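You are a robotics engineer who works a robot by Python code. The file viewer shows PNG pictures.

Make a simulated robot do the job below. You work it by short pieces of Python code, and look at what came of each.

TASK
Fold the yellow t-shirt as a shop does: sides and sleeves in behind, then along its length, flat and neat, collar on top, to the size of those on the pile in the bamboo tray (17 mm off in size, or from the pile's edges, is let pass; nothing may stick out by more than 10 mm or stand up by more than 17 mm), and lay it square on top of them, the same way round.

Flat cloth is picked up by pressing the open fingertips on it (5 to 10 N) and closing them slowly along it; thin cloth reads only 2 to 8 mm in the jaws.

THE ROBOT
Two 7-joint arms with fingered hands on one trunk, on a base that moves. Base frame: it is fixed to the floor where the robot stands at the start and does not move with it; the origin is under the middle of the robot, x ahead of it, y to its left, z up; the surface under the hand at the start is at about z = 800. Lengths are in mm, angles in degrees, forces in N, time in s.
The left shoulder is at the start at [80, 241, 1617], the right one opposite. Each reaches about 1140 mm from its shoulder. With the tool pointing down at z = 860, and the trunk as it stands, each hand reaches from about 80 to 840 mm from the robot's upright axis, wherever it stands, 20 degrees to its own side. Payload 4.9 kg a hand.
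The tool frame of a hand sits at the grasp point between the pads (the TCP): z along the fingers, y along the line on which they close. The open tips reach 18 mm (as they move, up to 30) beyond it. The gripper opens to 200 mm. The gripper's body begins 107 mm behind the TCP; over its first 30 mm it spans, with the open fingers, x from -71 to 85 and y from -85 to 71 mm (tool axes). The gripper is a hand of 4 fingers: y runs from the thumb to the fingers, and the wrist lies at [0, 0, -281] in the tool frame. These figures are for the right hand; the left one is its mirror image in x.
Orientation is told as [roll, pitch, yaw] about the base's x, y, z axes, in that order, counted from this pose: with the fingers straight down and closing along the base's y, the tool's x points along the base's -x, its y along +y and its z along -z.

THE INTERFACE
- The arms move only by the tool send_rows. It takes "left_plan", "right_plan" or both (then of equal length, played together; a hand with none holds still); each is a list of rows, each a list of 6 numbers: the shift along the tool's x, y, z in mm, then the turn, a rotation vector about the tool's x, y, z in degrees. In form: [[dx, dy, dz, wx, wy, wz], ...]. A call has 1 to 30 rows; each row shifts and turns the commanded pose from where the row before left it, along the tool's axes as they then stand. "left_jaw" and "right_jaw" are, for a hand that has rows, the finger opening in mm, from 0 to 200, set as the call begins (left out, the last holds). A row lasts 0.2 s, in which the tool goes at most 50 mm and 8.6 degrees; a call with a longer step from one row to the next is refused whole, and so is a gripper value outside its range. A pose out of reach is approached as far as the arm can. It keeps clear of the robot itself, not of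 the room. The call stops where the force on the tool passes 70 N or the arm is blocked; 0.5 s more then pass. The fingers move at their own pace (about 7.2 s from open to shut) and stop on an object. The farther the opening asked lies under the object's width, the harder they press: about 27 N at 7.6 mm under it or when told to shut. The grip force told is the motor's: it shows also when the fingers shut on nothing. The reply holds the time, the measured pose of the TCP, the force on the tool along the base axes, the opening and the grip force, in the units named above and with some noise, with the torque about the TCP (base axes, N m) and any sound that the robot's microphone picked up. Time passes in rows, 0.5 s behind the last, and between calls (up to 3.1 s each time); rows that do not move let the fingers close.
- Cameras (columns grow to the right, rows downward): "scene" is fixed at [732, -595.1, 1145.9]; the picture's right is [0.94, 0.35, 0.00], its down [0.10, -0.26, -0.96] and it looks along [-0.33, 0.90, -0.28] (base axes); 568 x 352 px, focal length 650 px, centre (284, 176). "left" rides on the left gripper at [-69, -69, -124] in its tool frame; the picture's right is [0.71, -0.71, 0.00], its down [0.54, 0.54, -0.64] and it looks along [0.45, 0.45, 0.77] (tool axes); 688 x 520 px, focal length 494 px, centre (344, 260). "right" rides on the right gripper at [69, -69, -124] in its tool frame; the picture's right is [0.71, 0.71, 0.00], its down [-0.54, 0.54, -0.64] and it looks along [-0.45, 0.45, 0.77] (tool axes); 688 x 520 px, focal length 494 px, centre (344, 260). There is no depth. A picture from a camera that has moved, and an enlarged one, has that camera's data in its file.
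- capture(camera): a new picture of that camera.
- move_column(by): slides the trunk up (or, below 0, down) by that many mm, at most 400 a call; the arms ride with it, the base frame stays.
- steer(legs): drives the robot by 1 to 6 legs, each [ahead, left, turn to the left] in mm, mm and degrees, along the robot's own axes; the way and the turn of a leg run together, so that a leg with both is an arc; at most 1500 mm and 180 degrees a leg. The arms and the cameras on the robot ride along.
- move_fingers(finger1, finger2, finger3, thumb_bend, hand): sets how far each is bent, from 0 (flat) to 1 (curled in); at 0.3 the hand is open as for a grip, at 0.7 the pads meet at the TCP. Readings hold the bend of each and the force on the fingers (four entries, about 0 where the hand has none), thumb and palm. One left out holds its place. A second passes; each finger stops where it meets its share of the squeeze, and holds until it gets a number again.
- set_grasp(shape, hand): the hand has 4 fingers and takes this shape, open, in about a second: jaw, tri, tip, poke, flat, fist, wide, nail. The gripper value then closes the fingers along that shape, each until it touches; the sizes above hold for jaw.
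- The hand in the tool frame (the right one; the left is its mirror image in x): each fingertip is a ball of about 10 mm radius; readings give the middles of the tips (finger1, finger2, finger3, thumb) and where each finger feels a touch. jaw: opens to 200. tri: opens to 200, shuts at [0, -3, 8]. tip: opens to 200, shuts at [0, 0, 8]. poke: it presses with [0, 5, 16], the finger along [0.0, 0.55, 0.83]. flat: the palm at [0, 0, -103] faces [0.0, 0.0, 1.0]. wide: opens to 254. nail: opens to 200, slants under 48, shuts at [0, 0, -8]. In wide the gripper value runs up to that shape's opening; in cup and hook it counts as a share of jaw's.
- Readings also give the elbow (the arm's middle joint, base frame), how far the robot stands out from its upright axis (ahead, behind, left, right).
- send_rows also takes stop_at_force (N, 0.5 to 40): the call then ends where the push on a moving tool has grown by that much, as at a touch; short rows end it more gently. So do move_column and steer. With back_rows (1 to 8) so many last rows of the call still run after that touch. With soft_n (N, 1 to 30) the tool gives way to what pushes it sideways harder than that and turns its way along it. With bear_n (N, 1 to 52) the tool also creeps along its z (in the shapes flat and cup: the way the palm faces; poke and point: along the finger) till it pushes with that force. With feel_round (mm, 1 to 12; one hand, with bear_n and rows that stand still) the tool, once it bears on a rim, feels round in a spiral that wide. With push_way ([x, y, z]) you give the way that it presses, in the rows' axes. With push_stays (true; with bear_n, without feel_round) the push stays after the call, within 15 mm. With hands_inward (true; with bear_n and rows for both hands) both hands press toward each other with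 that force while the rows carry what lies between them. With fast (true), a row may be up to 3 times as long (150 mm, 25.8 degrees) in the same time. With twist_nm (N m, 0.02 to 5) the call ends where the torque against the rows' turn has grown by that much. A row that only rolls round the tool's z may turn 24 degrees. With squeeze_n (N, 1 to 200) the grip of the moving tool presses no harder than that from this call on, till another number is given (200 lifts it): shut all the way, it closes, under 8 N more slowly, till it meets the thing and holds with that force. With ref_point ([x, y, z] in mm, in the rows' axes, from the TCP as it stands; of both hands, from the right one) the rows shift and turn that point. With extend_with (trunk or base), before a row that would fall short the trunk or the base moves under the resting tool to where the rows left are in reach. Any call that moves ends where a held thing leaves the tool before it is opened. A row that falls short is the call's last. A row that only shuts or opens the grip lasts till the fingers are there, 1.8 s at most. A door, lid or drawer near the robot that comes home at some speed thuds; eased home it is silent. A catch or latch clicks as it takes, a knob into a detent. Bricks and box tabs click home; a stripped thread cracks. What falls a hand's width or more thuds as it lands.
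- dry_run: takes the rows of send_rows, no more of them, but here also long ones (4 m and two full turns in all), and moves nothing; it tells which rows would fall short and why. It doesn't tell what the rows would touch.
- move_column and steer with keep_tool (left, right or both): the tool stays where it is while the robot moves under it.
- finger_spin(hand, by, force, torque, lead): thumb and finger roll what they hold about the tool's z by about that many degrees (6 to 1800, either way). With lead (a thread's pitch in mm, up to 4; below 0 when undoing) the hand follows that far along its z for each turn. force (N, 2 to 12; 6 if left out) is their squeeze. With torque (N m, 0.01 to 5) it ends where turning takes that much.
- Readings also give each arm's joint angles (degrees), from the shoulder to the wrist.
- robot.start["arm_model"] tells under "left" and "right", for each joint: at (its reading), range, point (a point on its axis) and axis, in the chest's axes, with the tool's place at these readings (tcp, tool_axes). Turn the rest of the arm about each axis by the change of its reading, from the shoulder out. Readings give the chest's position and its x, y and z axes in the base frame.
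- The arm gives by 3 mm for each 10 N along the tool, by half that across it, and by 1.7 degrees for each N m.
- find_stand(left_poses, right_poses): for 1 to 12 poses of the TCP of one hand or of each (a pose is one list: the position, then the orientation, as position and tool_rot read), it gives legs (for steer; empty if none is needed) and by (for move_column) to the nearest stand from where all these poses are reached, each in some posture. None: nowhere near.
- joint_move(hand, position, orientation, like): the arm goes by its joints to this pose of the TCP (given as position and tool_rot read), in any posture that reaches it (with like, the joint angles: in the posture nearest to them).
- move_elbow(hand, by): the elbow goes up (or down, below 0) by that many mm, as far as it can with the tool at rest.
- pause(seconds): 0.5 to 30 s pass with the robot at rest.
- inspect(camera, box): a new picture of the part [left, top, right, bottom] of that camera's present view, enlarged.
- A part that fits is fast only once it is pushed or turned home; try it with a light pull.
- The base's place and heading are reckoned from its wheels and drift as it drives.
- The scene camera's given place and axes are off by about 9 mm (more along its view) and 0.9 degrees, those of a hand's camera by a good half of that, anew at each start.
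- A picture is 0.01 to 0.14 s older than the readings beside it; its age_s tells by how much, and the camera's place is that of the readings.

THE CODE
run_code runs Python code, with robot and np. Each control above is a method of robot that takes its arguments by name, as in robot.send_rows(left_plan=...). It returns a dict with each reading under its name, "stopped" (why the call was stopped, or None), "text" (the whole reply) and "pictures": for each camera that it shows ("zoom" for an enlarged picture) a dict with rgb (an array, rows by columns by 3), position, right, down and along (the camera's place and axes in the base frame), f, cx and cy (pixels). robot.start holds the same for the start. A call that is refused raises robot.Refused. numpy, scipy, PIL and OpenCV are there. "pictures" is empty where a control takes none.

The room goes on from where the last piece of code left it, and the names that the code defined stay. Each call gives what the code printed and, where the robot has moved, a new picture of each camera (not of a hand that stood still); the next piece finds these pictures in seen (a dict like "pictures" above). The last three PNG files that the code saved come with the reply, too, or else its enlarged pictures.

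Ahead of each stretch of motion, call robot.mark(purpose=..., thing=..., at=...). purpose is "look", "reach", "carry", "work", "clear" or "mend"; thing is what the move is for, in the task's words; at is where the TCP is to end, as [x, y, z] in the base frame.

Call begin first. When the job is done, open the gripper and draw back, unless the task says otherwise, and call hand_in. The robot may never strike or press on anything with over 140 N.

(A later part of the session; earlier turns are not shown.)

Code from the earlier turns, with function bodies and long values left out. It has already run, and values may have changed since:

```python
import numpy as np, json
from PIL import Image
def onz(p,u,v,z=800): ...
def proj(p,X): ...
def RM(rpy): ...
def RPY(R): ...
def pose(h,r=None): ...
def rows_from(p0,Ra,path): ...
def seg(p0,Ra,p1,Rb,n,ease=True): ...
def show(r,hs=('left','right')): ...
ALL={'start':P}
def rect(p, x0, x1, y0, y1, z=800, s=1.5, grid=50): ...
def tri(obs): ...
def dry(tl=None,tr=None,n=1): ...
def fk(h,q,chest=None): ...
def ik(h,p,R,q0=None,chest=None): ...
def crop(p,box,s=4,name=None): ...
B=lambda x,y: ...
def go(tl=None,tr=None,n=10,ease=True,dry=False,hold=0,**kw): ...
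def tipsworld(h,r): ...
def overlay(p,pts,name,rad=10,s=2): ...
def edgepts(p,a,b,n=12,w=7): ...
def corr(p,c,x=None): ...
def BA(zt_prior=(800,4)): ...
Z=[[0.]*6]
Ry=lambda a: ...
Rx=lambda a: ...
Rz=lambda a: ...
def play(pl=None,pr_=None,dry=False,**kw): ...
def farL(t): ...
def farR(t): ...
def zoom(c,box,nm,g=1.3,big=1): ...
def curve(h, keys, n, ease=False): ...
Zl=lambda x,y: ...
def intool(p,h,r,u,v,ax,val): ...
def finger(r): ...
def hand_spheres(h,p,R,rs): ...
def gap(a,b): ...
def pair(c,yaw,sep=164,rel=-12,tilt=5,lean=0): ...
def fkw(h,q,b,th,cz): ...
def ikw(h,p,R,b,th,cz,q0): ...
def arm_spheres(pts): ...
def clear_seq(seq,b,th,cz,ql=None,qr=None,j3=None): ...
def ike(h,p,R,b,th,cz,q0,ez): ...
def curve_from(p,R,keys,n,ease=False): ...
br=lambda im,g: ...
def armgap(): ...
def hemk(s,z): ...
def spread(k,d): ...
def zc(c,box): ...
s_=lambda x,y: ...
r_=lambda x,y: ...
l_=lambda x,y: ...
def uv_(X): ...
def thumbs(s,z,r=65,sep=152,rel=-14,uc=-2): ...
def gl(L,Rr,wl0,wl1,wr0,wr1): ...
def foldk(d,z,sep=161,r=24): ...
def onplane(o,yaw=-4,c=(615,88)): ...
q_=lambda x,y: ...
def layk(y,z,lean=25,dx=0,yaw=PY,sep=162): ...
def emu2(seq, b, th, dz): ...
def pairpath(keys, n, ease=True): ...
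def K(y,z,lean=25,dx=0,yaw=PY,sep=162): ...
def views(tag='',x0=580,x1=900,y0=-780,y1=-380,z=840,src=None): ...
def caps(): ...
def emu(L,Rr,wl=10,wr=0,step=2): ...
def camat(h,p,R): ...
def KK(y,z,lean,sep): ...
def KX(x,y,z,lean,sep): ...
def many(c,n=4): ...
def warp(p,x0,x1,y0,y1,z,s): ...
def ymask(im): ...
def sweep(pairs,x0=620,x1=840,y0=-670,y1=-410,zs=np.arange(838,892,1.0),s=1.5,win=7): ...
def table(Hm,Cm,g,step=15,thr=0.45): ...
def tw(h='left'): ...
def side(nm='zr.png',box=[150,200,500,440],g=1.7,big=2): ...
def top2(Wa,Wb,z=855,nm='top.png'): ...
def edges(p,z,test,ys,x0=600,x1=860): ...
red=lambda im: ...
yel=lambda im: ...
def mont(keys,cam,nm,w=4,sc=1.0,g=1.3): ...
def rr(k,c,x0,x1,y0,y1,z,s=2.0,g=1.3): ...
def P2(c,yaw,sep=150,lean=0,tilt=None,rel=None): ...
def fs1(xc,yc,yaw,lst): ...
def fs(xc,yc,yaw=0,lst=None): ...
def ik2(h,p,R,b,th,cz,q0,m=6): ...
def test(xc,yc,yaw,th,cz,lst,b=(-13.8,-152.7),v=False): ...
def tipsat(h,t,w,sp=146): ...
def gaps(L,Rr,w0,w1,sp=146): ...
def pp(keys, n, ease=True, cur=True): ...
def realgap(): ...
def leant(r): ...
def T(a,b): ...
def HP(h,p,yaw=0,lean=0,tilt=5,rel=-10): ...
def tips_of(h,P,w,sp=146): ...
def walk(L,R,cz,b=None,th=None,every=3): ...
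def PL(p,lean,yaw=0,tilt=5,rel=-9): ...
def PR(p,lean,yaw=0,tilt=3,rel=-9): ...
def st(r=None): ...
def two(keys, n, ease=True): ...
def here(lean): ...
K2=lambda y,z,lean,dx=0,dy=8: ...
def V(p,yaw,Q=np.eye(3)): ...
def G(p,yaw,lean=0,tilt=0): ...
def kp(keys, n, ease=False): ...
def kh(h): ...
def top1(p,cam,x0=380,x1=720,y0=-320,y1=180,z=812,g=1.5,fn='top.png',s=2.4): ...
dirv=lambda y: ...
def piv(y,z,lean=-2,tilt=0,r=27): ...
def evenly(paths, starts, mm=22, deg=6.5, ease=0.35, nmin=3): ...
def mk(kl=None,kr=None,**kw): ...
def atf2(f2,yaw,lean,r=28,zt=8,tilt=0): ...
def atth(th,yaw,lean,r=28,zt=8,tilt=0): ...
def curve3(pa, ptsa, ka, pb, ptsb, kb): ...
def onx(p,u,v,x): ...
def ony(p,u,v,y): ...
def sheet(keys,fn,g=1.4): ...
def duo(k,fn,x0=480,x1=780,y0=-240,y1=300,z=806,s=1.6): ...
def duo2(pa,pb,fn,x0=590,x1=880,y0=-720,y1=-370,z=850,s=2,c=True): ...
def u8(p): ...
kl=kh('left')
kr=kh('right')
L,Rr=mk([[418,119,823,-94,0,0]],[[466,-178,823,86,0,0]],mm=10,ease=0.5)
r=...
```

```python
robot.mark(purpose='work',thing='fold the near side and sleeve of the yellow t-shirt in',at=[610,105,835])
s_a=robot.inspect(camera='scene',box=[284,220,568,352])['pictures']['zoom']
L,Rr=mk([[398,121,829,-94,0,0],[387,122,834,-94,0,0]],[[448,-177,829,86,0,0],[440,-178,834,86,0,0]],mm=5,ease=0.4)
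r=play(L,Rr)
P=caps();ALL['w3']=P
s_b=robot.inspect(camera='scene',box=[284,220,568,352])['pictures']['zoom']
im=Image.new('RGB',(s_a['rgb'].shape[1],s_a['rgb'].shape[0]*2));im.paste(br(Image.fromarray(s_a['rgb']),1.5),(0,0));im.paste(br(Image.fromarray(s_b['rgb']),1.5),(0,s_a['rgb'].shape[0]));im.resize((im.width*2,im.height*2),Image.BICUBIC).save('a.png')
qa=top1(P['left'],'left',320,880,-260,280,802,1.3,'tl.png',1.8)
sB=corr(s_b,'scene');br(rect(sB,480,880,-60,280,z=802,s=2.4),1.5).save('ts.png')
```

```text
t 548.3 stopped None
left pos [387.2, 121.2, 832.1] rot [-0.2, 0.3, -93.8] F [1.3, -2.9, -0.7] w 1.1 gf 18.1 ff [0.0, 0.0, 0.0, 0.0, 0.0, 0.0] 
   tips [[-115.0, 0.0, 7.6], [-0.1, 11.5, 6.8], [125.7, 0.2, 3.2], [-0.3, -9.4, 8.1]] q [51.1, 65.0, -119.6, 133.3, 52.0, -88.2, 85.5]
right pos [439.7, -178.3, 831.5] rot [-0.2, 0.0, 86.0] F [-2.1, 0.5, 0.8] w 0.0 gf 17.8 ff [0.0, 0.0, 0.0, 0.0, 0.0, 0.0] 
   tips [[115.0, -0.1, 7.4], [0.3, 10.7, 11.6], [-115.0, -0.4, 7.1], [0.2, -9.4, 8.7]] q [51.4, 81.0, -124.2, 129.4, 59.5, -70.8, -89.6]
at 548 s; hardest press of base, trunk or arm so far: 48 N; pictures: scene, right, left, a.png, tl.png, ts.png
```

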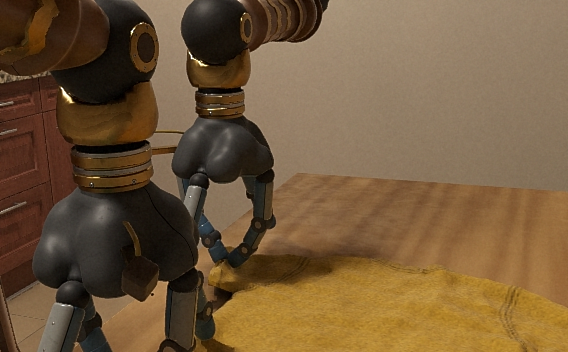

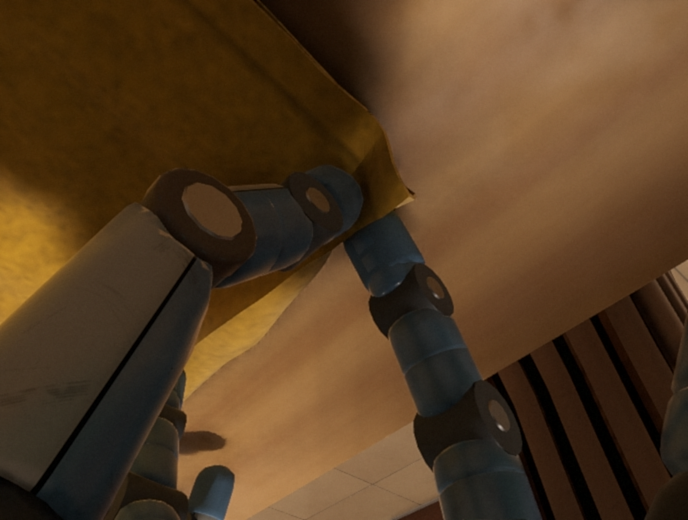

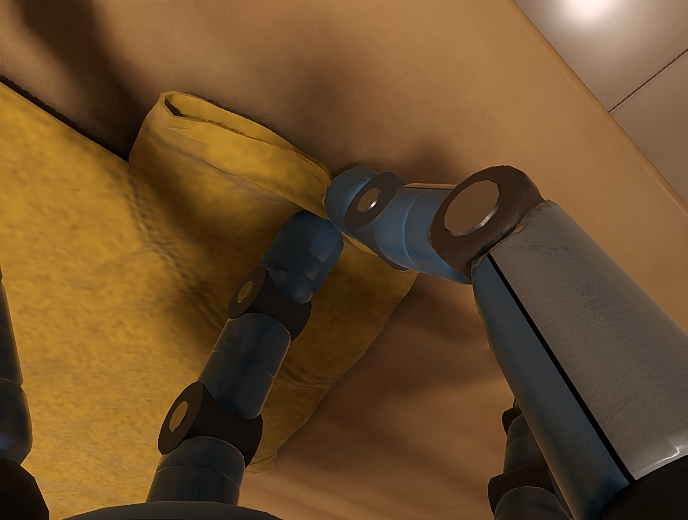

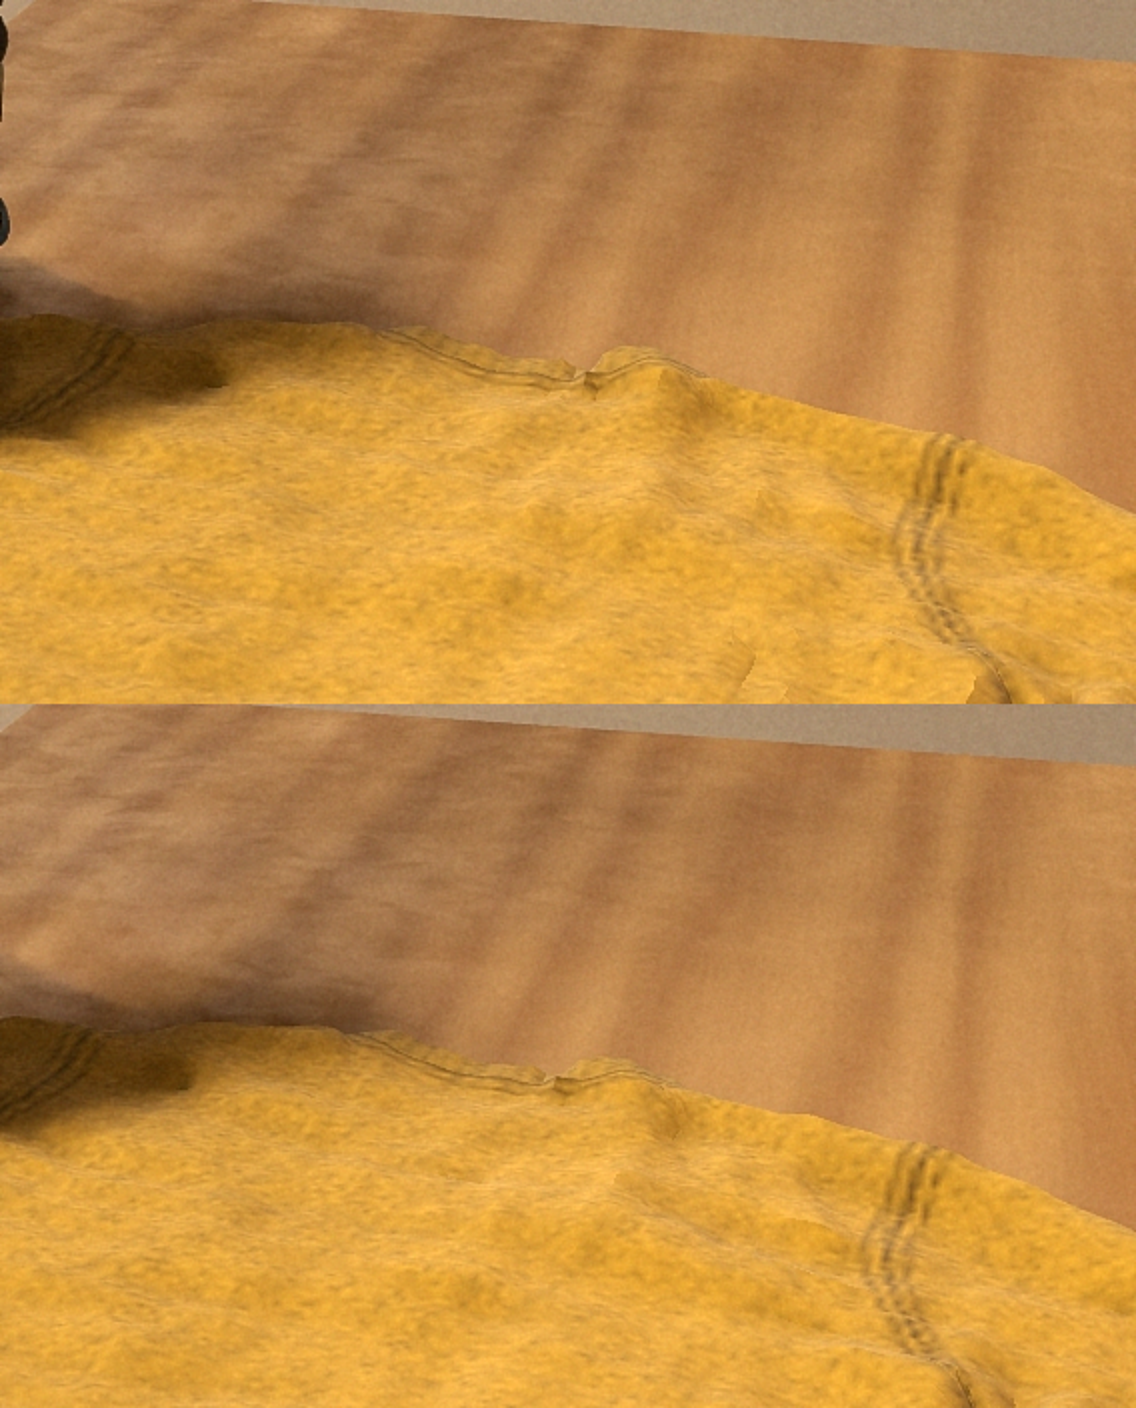

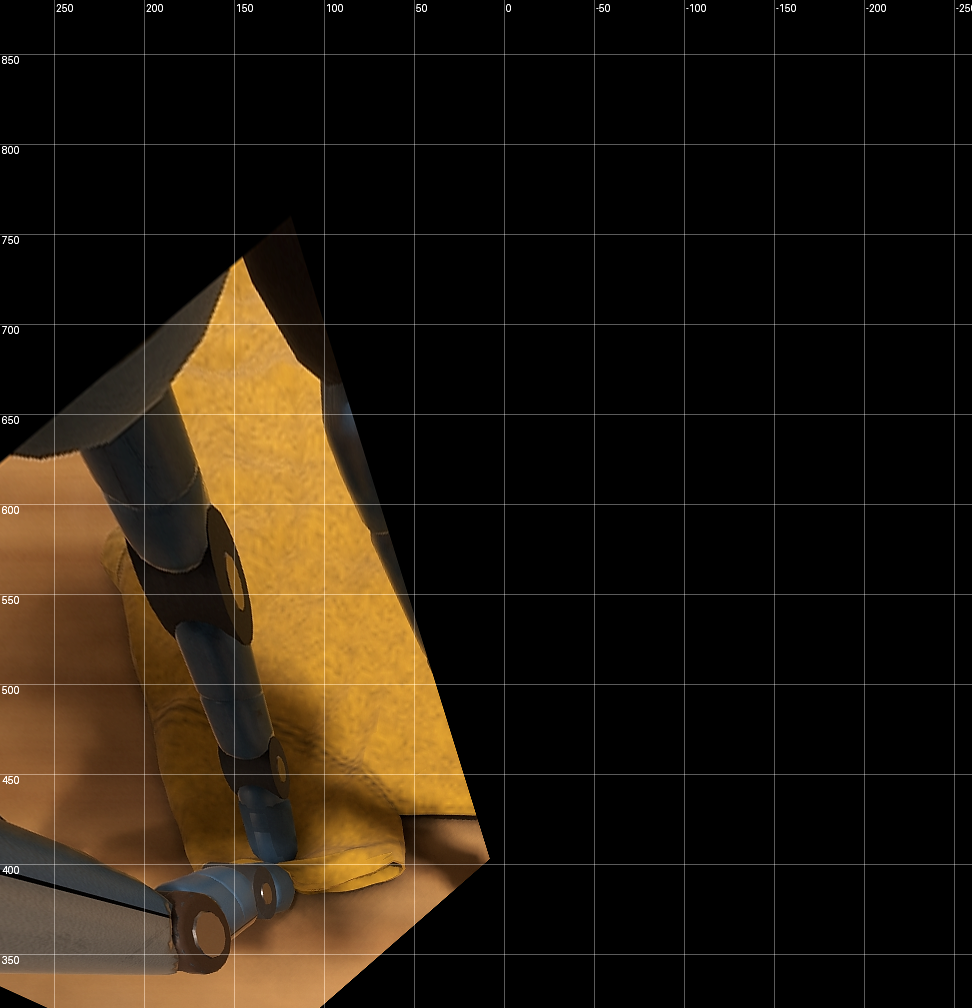

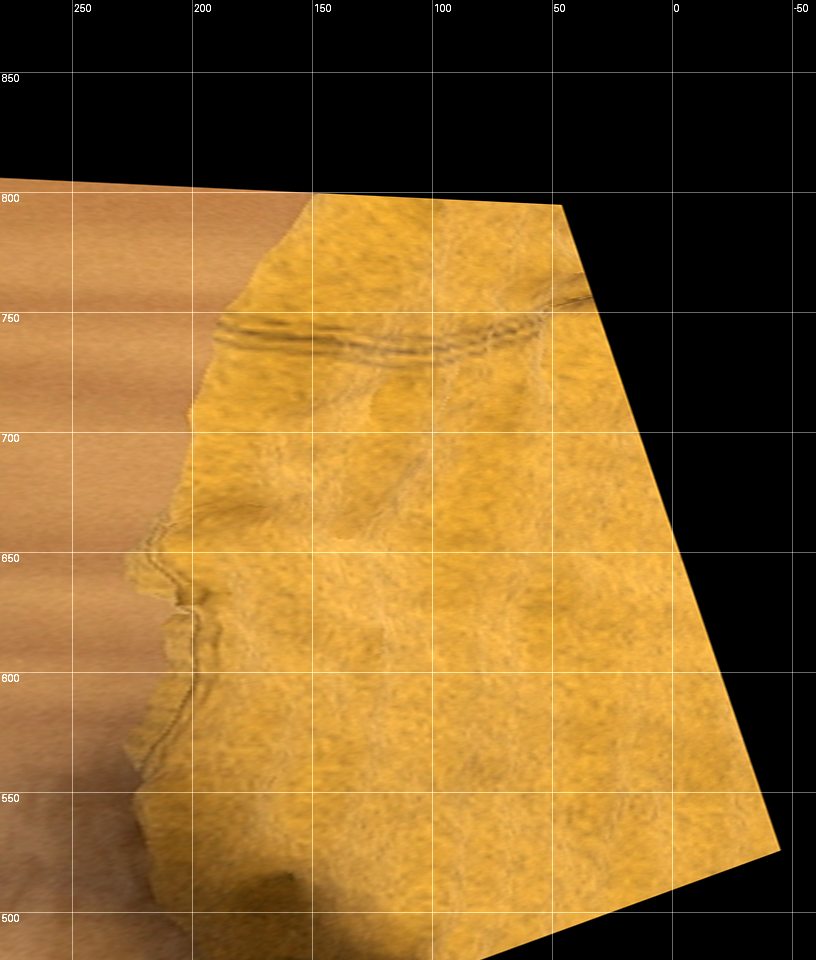

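```python
def duo3(k,fn,x0=330,x1=900,y0=-260,y1=300,z=802,s=1.5):
    a=br(rect(corr(ALL[k]['left'],'left'),x0,x1,y0,y1,z=z,s=s),1.4);b=br(rect(corr(ALL[k]['right'],'right'),x0,x1,y0,y1,z=z,s=s),1.3)
    im=Image.new('RGB',(a.width*2,a.height));im.paste(a,(0,0));im.paste(b,(a.width,0));im.save(fn)
duo3('look1','t1.png');duo3('look2','t2.png')
br(rect(corr(ALL['start']['scene'],'scene'),330,880,-100,300,z=802,s=2),1.5).save('t3.png')
```

```text
at 548 s; hardest press of base, trunk or arm so far: 48 N; pictures: t1.png, t2.png, t3.png
```

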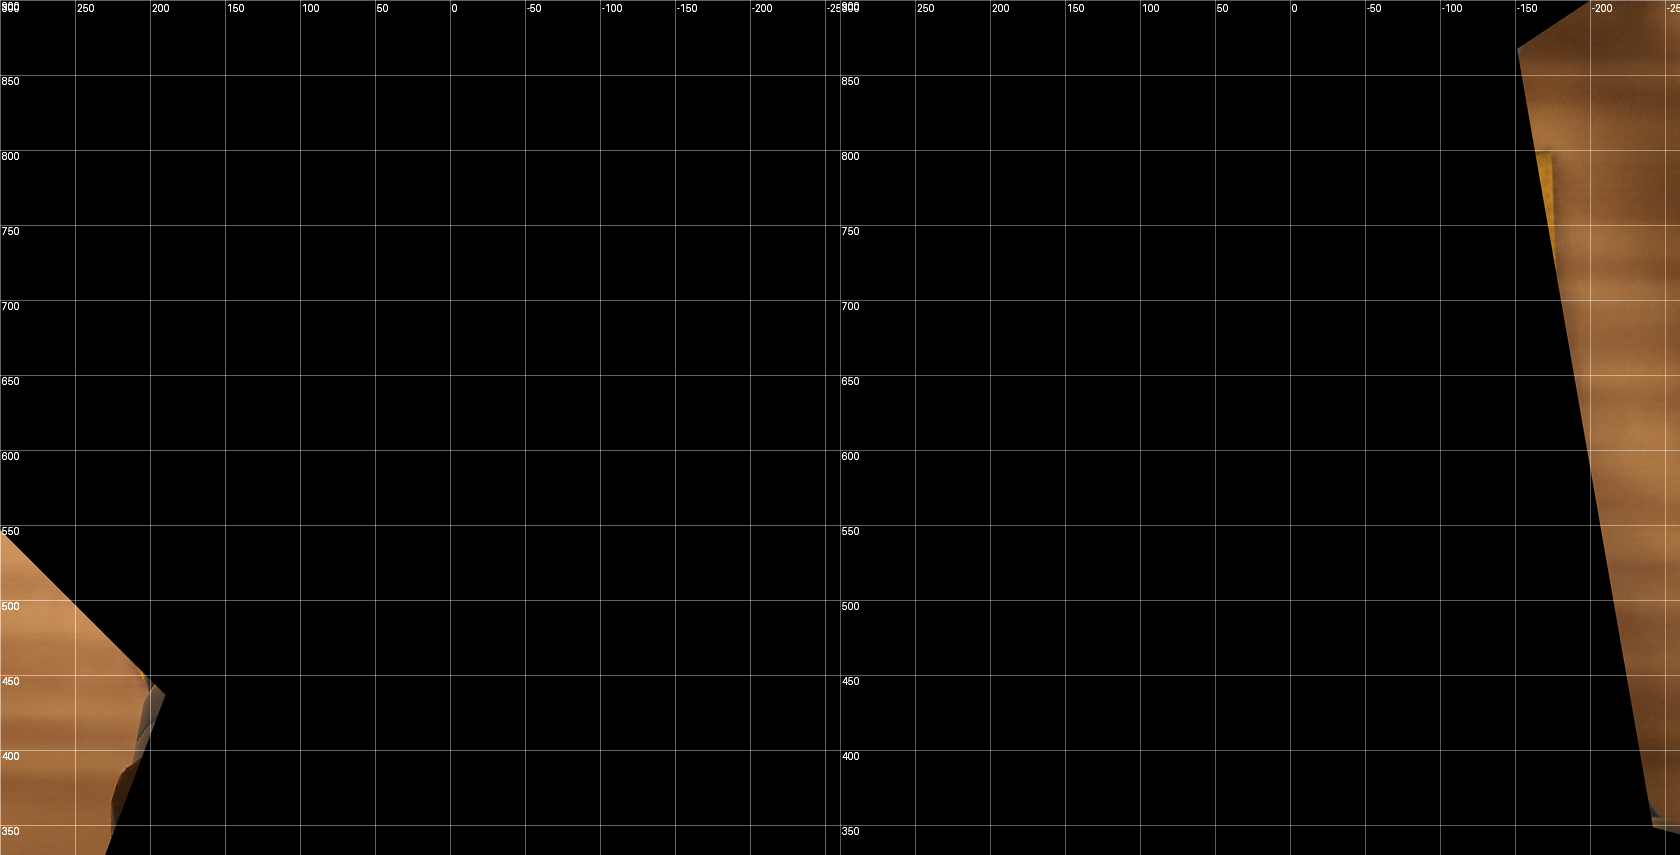

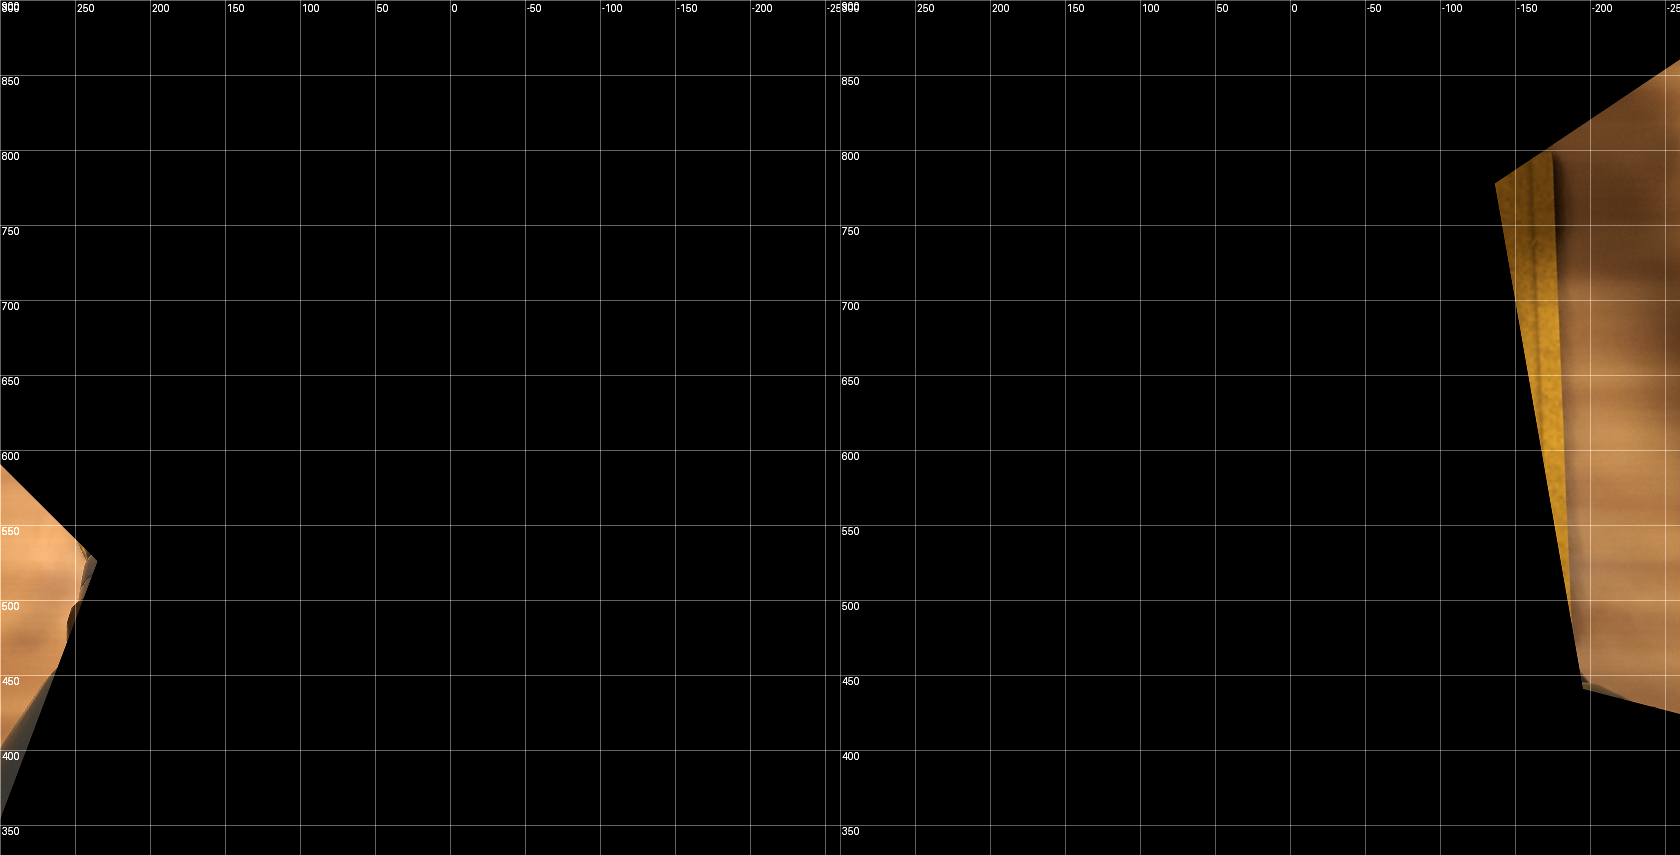

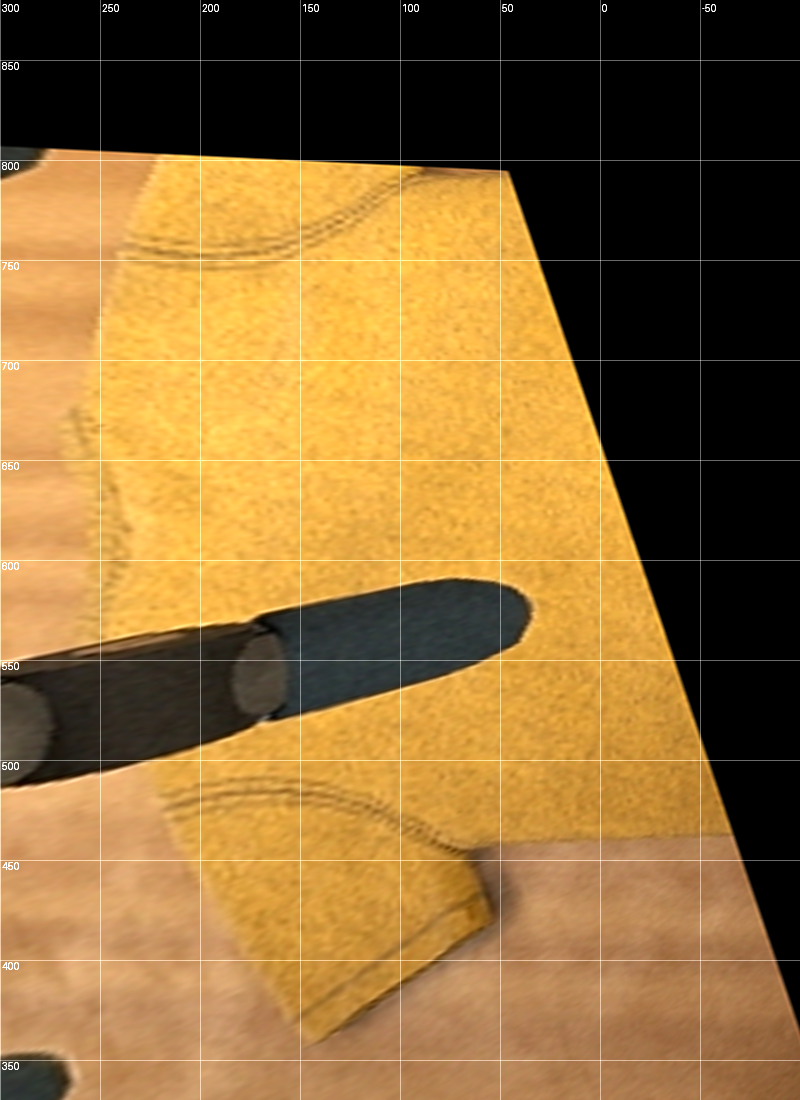

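```python
L,_=mk([[378,109,833,-89,0,0],[368,95,834,-84,0,0]],None,mm=7,ease=0.4)
r=play(L,None)
P=caps();ALL['w4']=P
s_b=robot.inspect(camera='scene',box=[200,200,568,352])['pictures']['zoom']
br(Image.fromarray(s_b['rgb']),1.5).resize((1136,704),Image.BICUBIC).save('a.png')
qa=top1(P['left'],'left',320,680,-60,280,802,1.3,'tl.png',2.4)
sB=corr(s_b,'scene');br(rect(sB,400,820,-60,280,z=802,s=2.4),1.5).save('ts.png')
```

```text
t 549.7 stopped None
left pos [368.0, 94.9, 833.6] rot [0.2, 0.1, -84.0] F [-0.1, -1.1, 0.5] w 1.1 gf 17.8 ff [0.0, 0.0, 0.0, 0.0, 0.1, 0.0] 
   tips [[-115.0, 0.0, 7.6], [-0.5, 10.8, 6.5], [125.7, 0.2, 3.2], [0.9, -8.5, 7.2]] q [49.6, 60.1, -119.0, 134.5, 49.0, -92.9, 97.4]
right pos [439.6, -178.5, 831.4] rot [-0.1, 0.0, 86.0] F [-2.2, 0.4, 0.8] w 0.0 gf 17.4 ff [0.0, 0.0, 0.0, 0.0, 0.0, 0.0] 
   tips [[115.0, -0.1, 7.4], [0.3, 10.7, 11.6], [-115.0, -0.4, 7.1], [0.2, -9.4, 8.7]] q [51.4, 81.0, -124.2, 129.4, 59.5, -70.8, -89.6]
at 550 s; hardest press of base, trunk or arm so far: 48 N; pictures: scene, left, a.png, tl.png, ts.png
```

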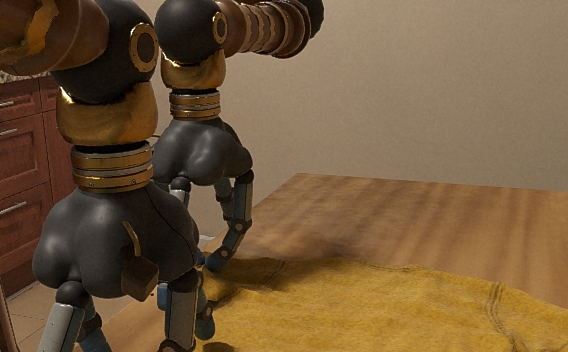

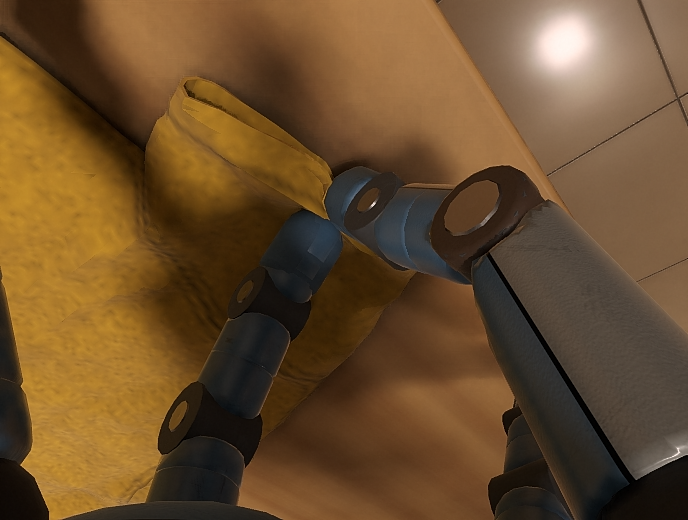

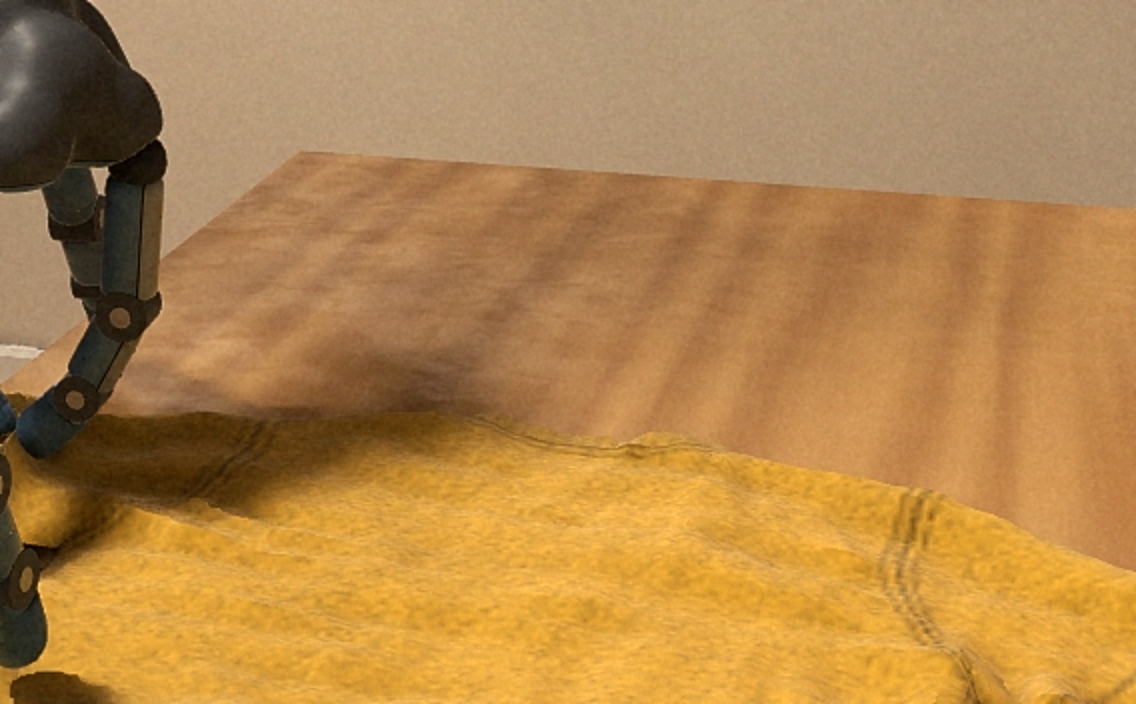

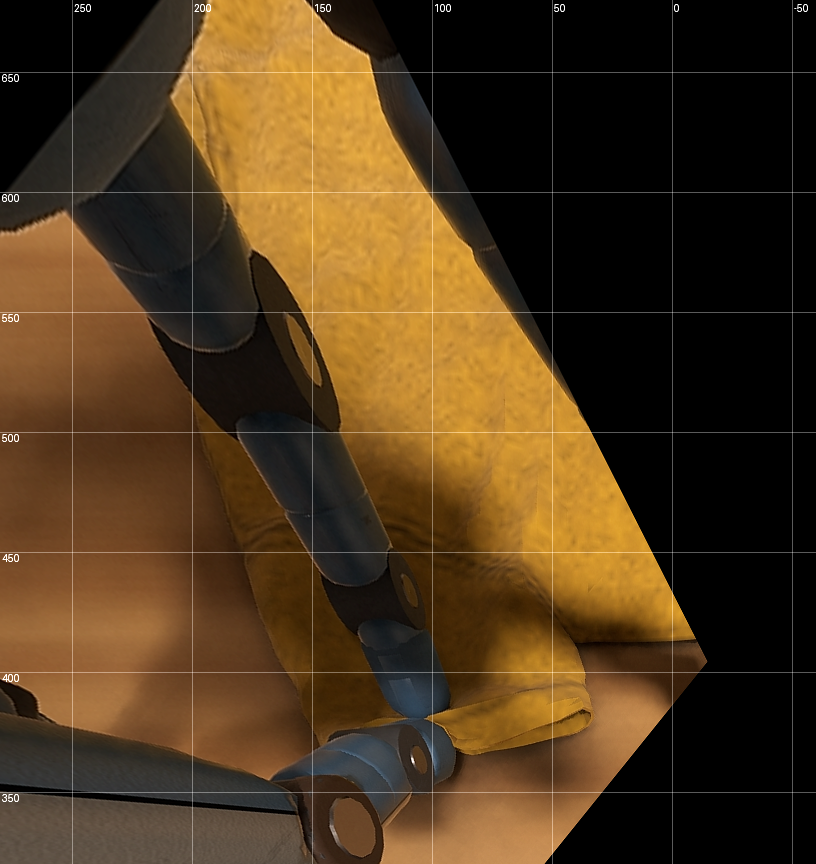

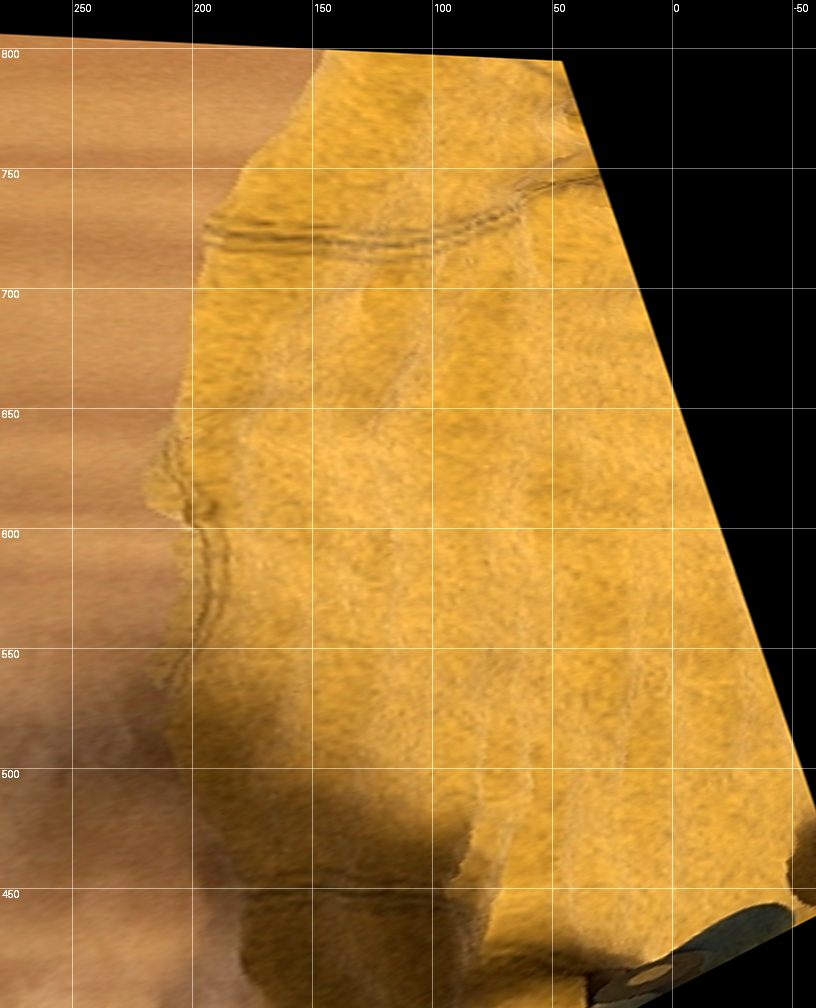

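```python
z=zoom('scene',[350,245,450,300],'a.png',1.5,big=2)
z2=zoom('left',[60,400,260,520],'b.png',1.5,big=1.6)
```

```text
at 550 s; hardest press of base, trunk or arm so far: 48 N; pictures: a.png, b.png
```

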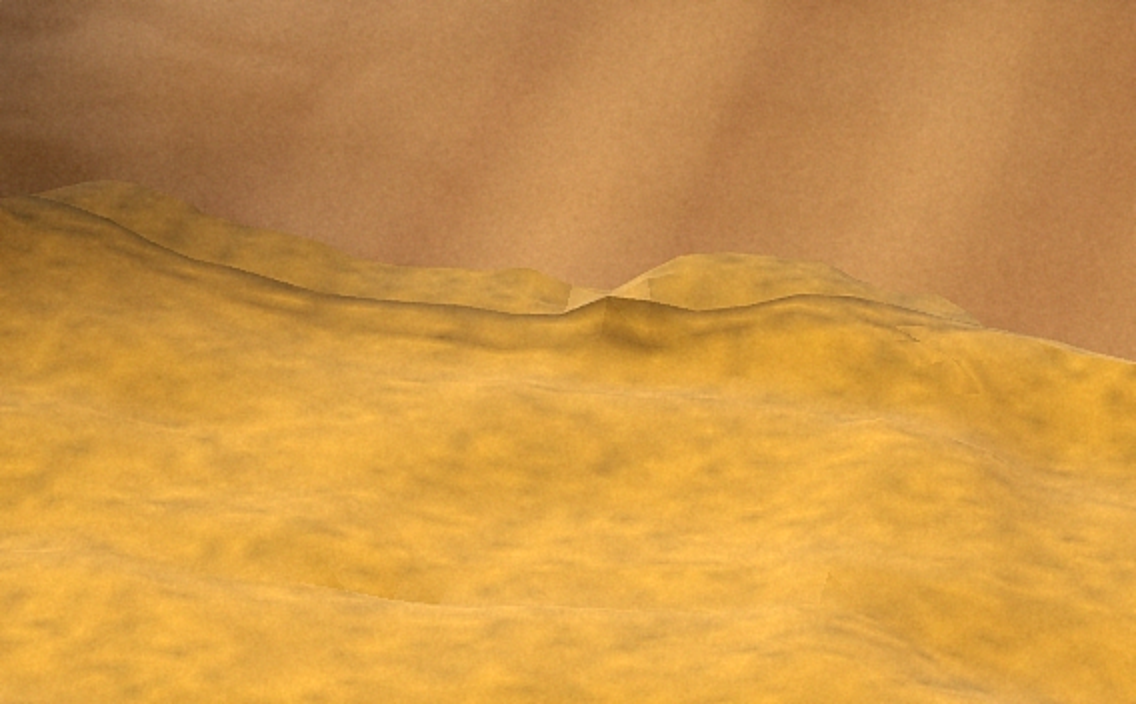

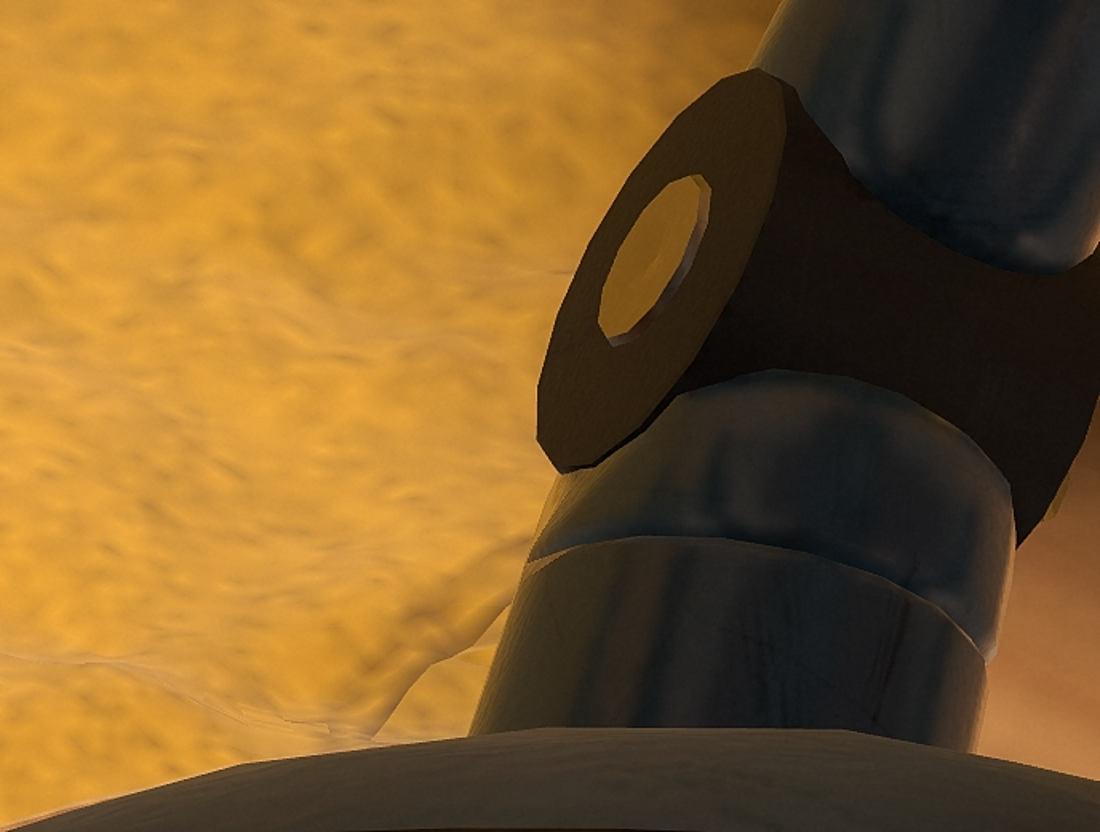

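```python
C0=np.array([580.,38]);AX=-2.5
def UV(u,v): return (C0+Rz(AX)[:2,:2]@np.array([u,v])).tolist()
def toUV(p): return (Rz(-AX)[:2,:2]@(np.array(p[:2])-C0)).round(1)
uL,vL=toUV(pose('left')[0]);uR,vR=toUV(pose('right')[0]);print(uL,vL,uR,vR)
KL=[[*UV(-180,vL),880,-87,4,0],[*UV(-95,vL),918,-92,12,0],[*UV(-15,vL),888,-97,22,0],[*UV(35,vL),840,-101,28,0]]
KR=[[*UV(-118,vR),847,87,-4,0],[*UV(-91,vR),857,87.5,-12,0],[*UV(-64,vR),849,88,-22,0],[*UV(-46,vR),834,89,-28,0]]
L,Rr=mk(KL,KR,mm=15,ease=0.4);print(len(L))
walk(L,Rr,1362,every=5);gaps(L,Rr,(0,0),(0,0),sp=125);print([round(np.linalg.norm(a[0]-b[0])) for a,b in zip(L,Rr)])
r=play(L,Rr)
if r:
    st();P=caps();ALL['w5']=P
    qa=top1(P['left'],'left',420,800,-60,280,806,1.3,'tl.png',2.4);qb=top1(P['right'],'right',400,700,-260,240,806,1.4,'tr.png',2)
    s_b=robot.inspect(camera='scene',box=[200,200,568,352])['pictures']['zoom'];br(Image.fromarray(s_b['rgb']),1.5).resize((1136,704),Image.BICUBIC).save('a.png')
```

```text
-214.3 47.6 -130.8 -222.4
21
0 l e0 elb[345, 509, 1127] q[49, 60, -117, 134, 51, -93, 96] r e0 elb[376, -557, 1272] q[51, 81, -124, 129, 61, -70, -91] 211
5 l e0 elb[373, 502, 1155] q[46, 64, -106, 129, 66, -95, 88] r e0 elb[385, -552, 1286] q[50, 83, -120, 124, 72, -71, -98] 200
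10 l e0 elb[412, 473, 1184] q[39, 67, -97, 113, 79, -97, 73] r e0 elb[399, -538, 1287] q[48, 83, -117, 115, 84, -73, -109] 177
15 l e0 elb[448, 411, 1188] q[29, 67, -94, 89, 86, -100, 54] r e0 elb[417, -510, 1268] q[44, 80, -115, 102, 95, -79, -120] 171
20 l e0 elb[467, 351, 1183] q[21, 66, -94, 70, 87, -100, 41] r e0 elb[430, -487, 1252] q[40, 78, -114, 94, 100, -83, -126] 171
gap [49, 46, 43, 39, 35, 32, 29, 27, 26, 25, 24, 22, 21, 21, 22, 24, 27, 30, 33, 36, 39]
maxx 785 low [817, 811]
[282, 282, 281, 280, 279, 278, 277, 277, 277, 277, 277, 276, 276, 276, 277, 278, 278, 279, 280, 281, 282]
t 554.5 stopped None
left pos [617.1, 82.6, 838.7] rot [-28.1, -0.2, -101.2] F [0.0, -0.7, 1.6] w 1.1 gf 17.7 ff [0.0, 0.0, 0.0, 0.0, 0.0, 0.0] 
   tips [[-115.0, 0.0, 7.6], [-0.7, 11.2, 6.7], [126.3, -0.5, 2.3], [0.6, -9.3, 8.1]] q [21.3, 66.5, -93.8, 71.4, 87.1, -100.3, 41.4]
right pos [524.3, -182.5, 833.7] rot [28.1, 0.1, 89.1] F [-3.1, -2.3, 1.7] w 0.0 gf 18.0 ff [0.0, 0.1, 0.1, 0.1, 0.0, 0.0] 
   tips [[115.0, -0.1, 7.4], [0.3, 10.7, 11.6], [-115.0, -0.4, 7.1], [0.4, -8.0, 8.5]] q [40.3, 78.7, -114.8, 94.9, 99.8, -82.0, -125.5]
elbows [466.0, 355.0, 1181.0] [430.0, -490.0, 1257.0] chest [-1.2, 1.3, 1361.5] base [-8.4, 2.2, 0.3] []
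at 554 s; hardest press of base, trunk or arm so far: 48 N; pictures: scene, right, left, tl.png, tr.png, a.png
```

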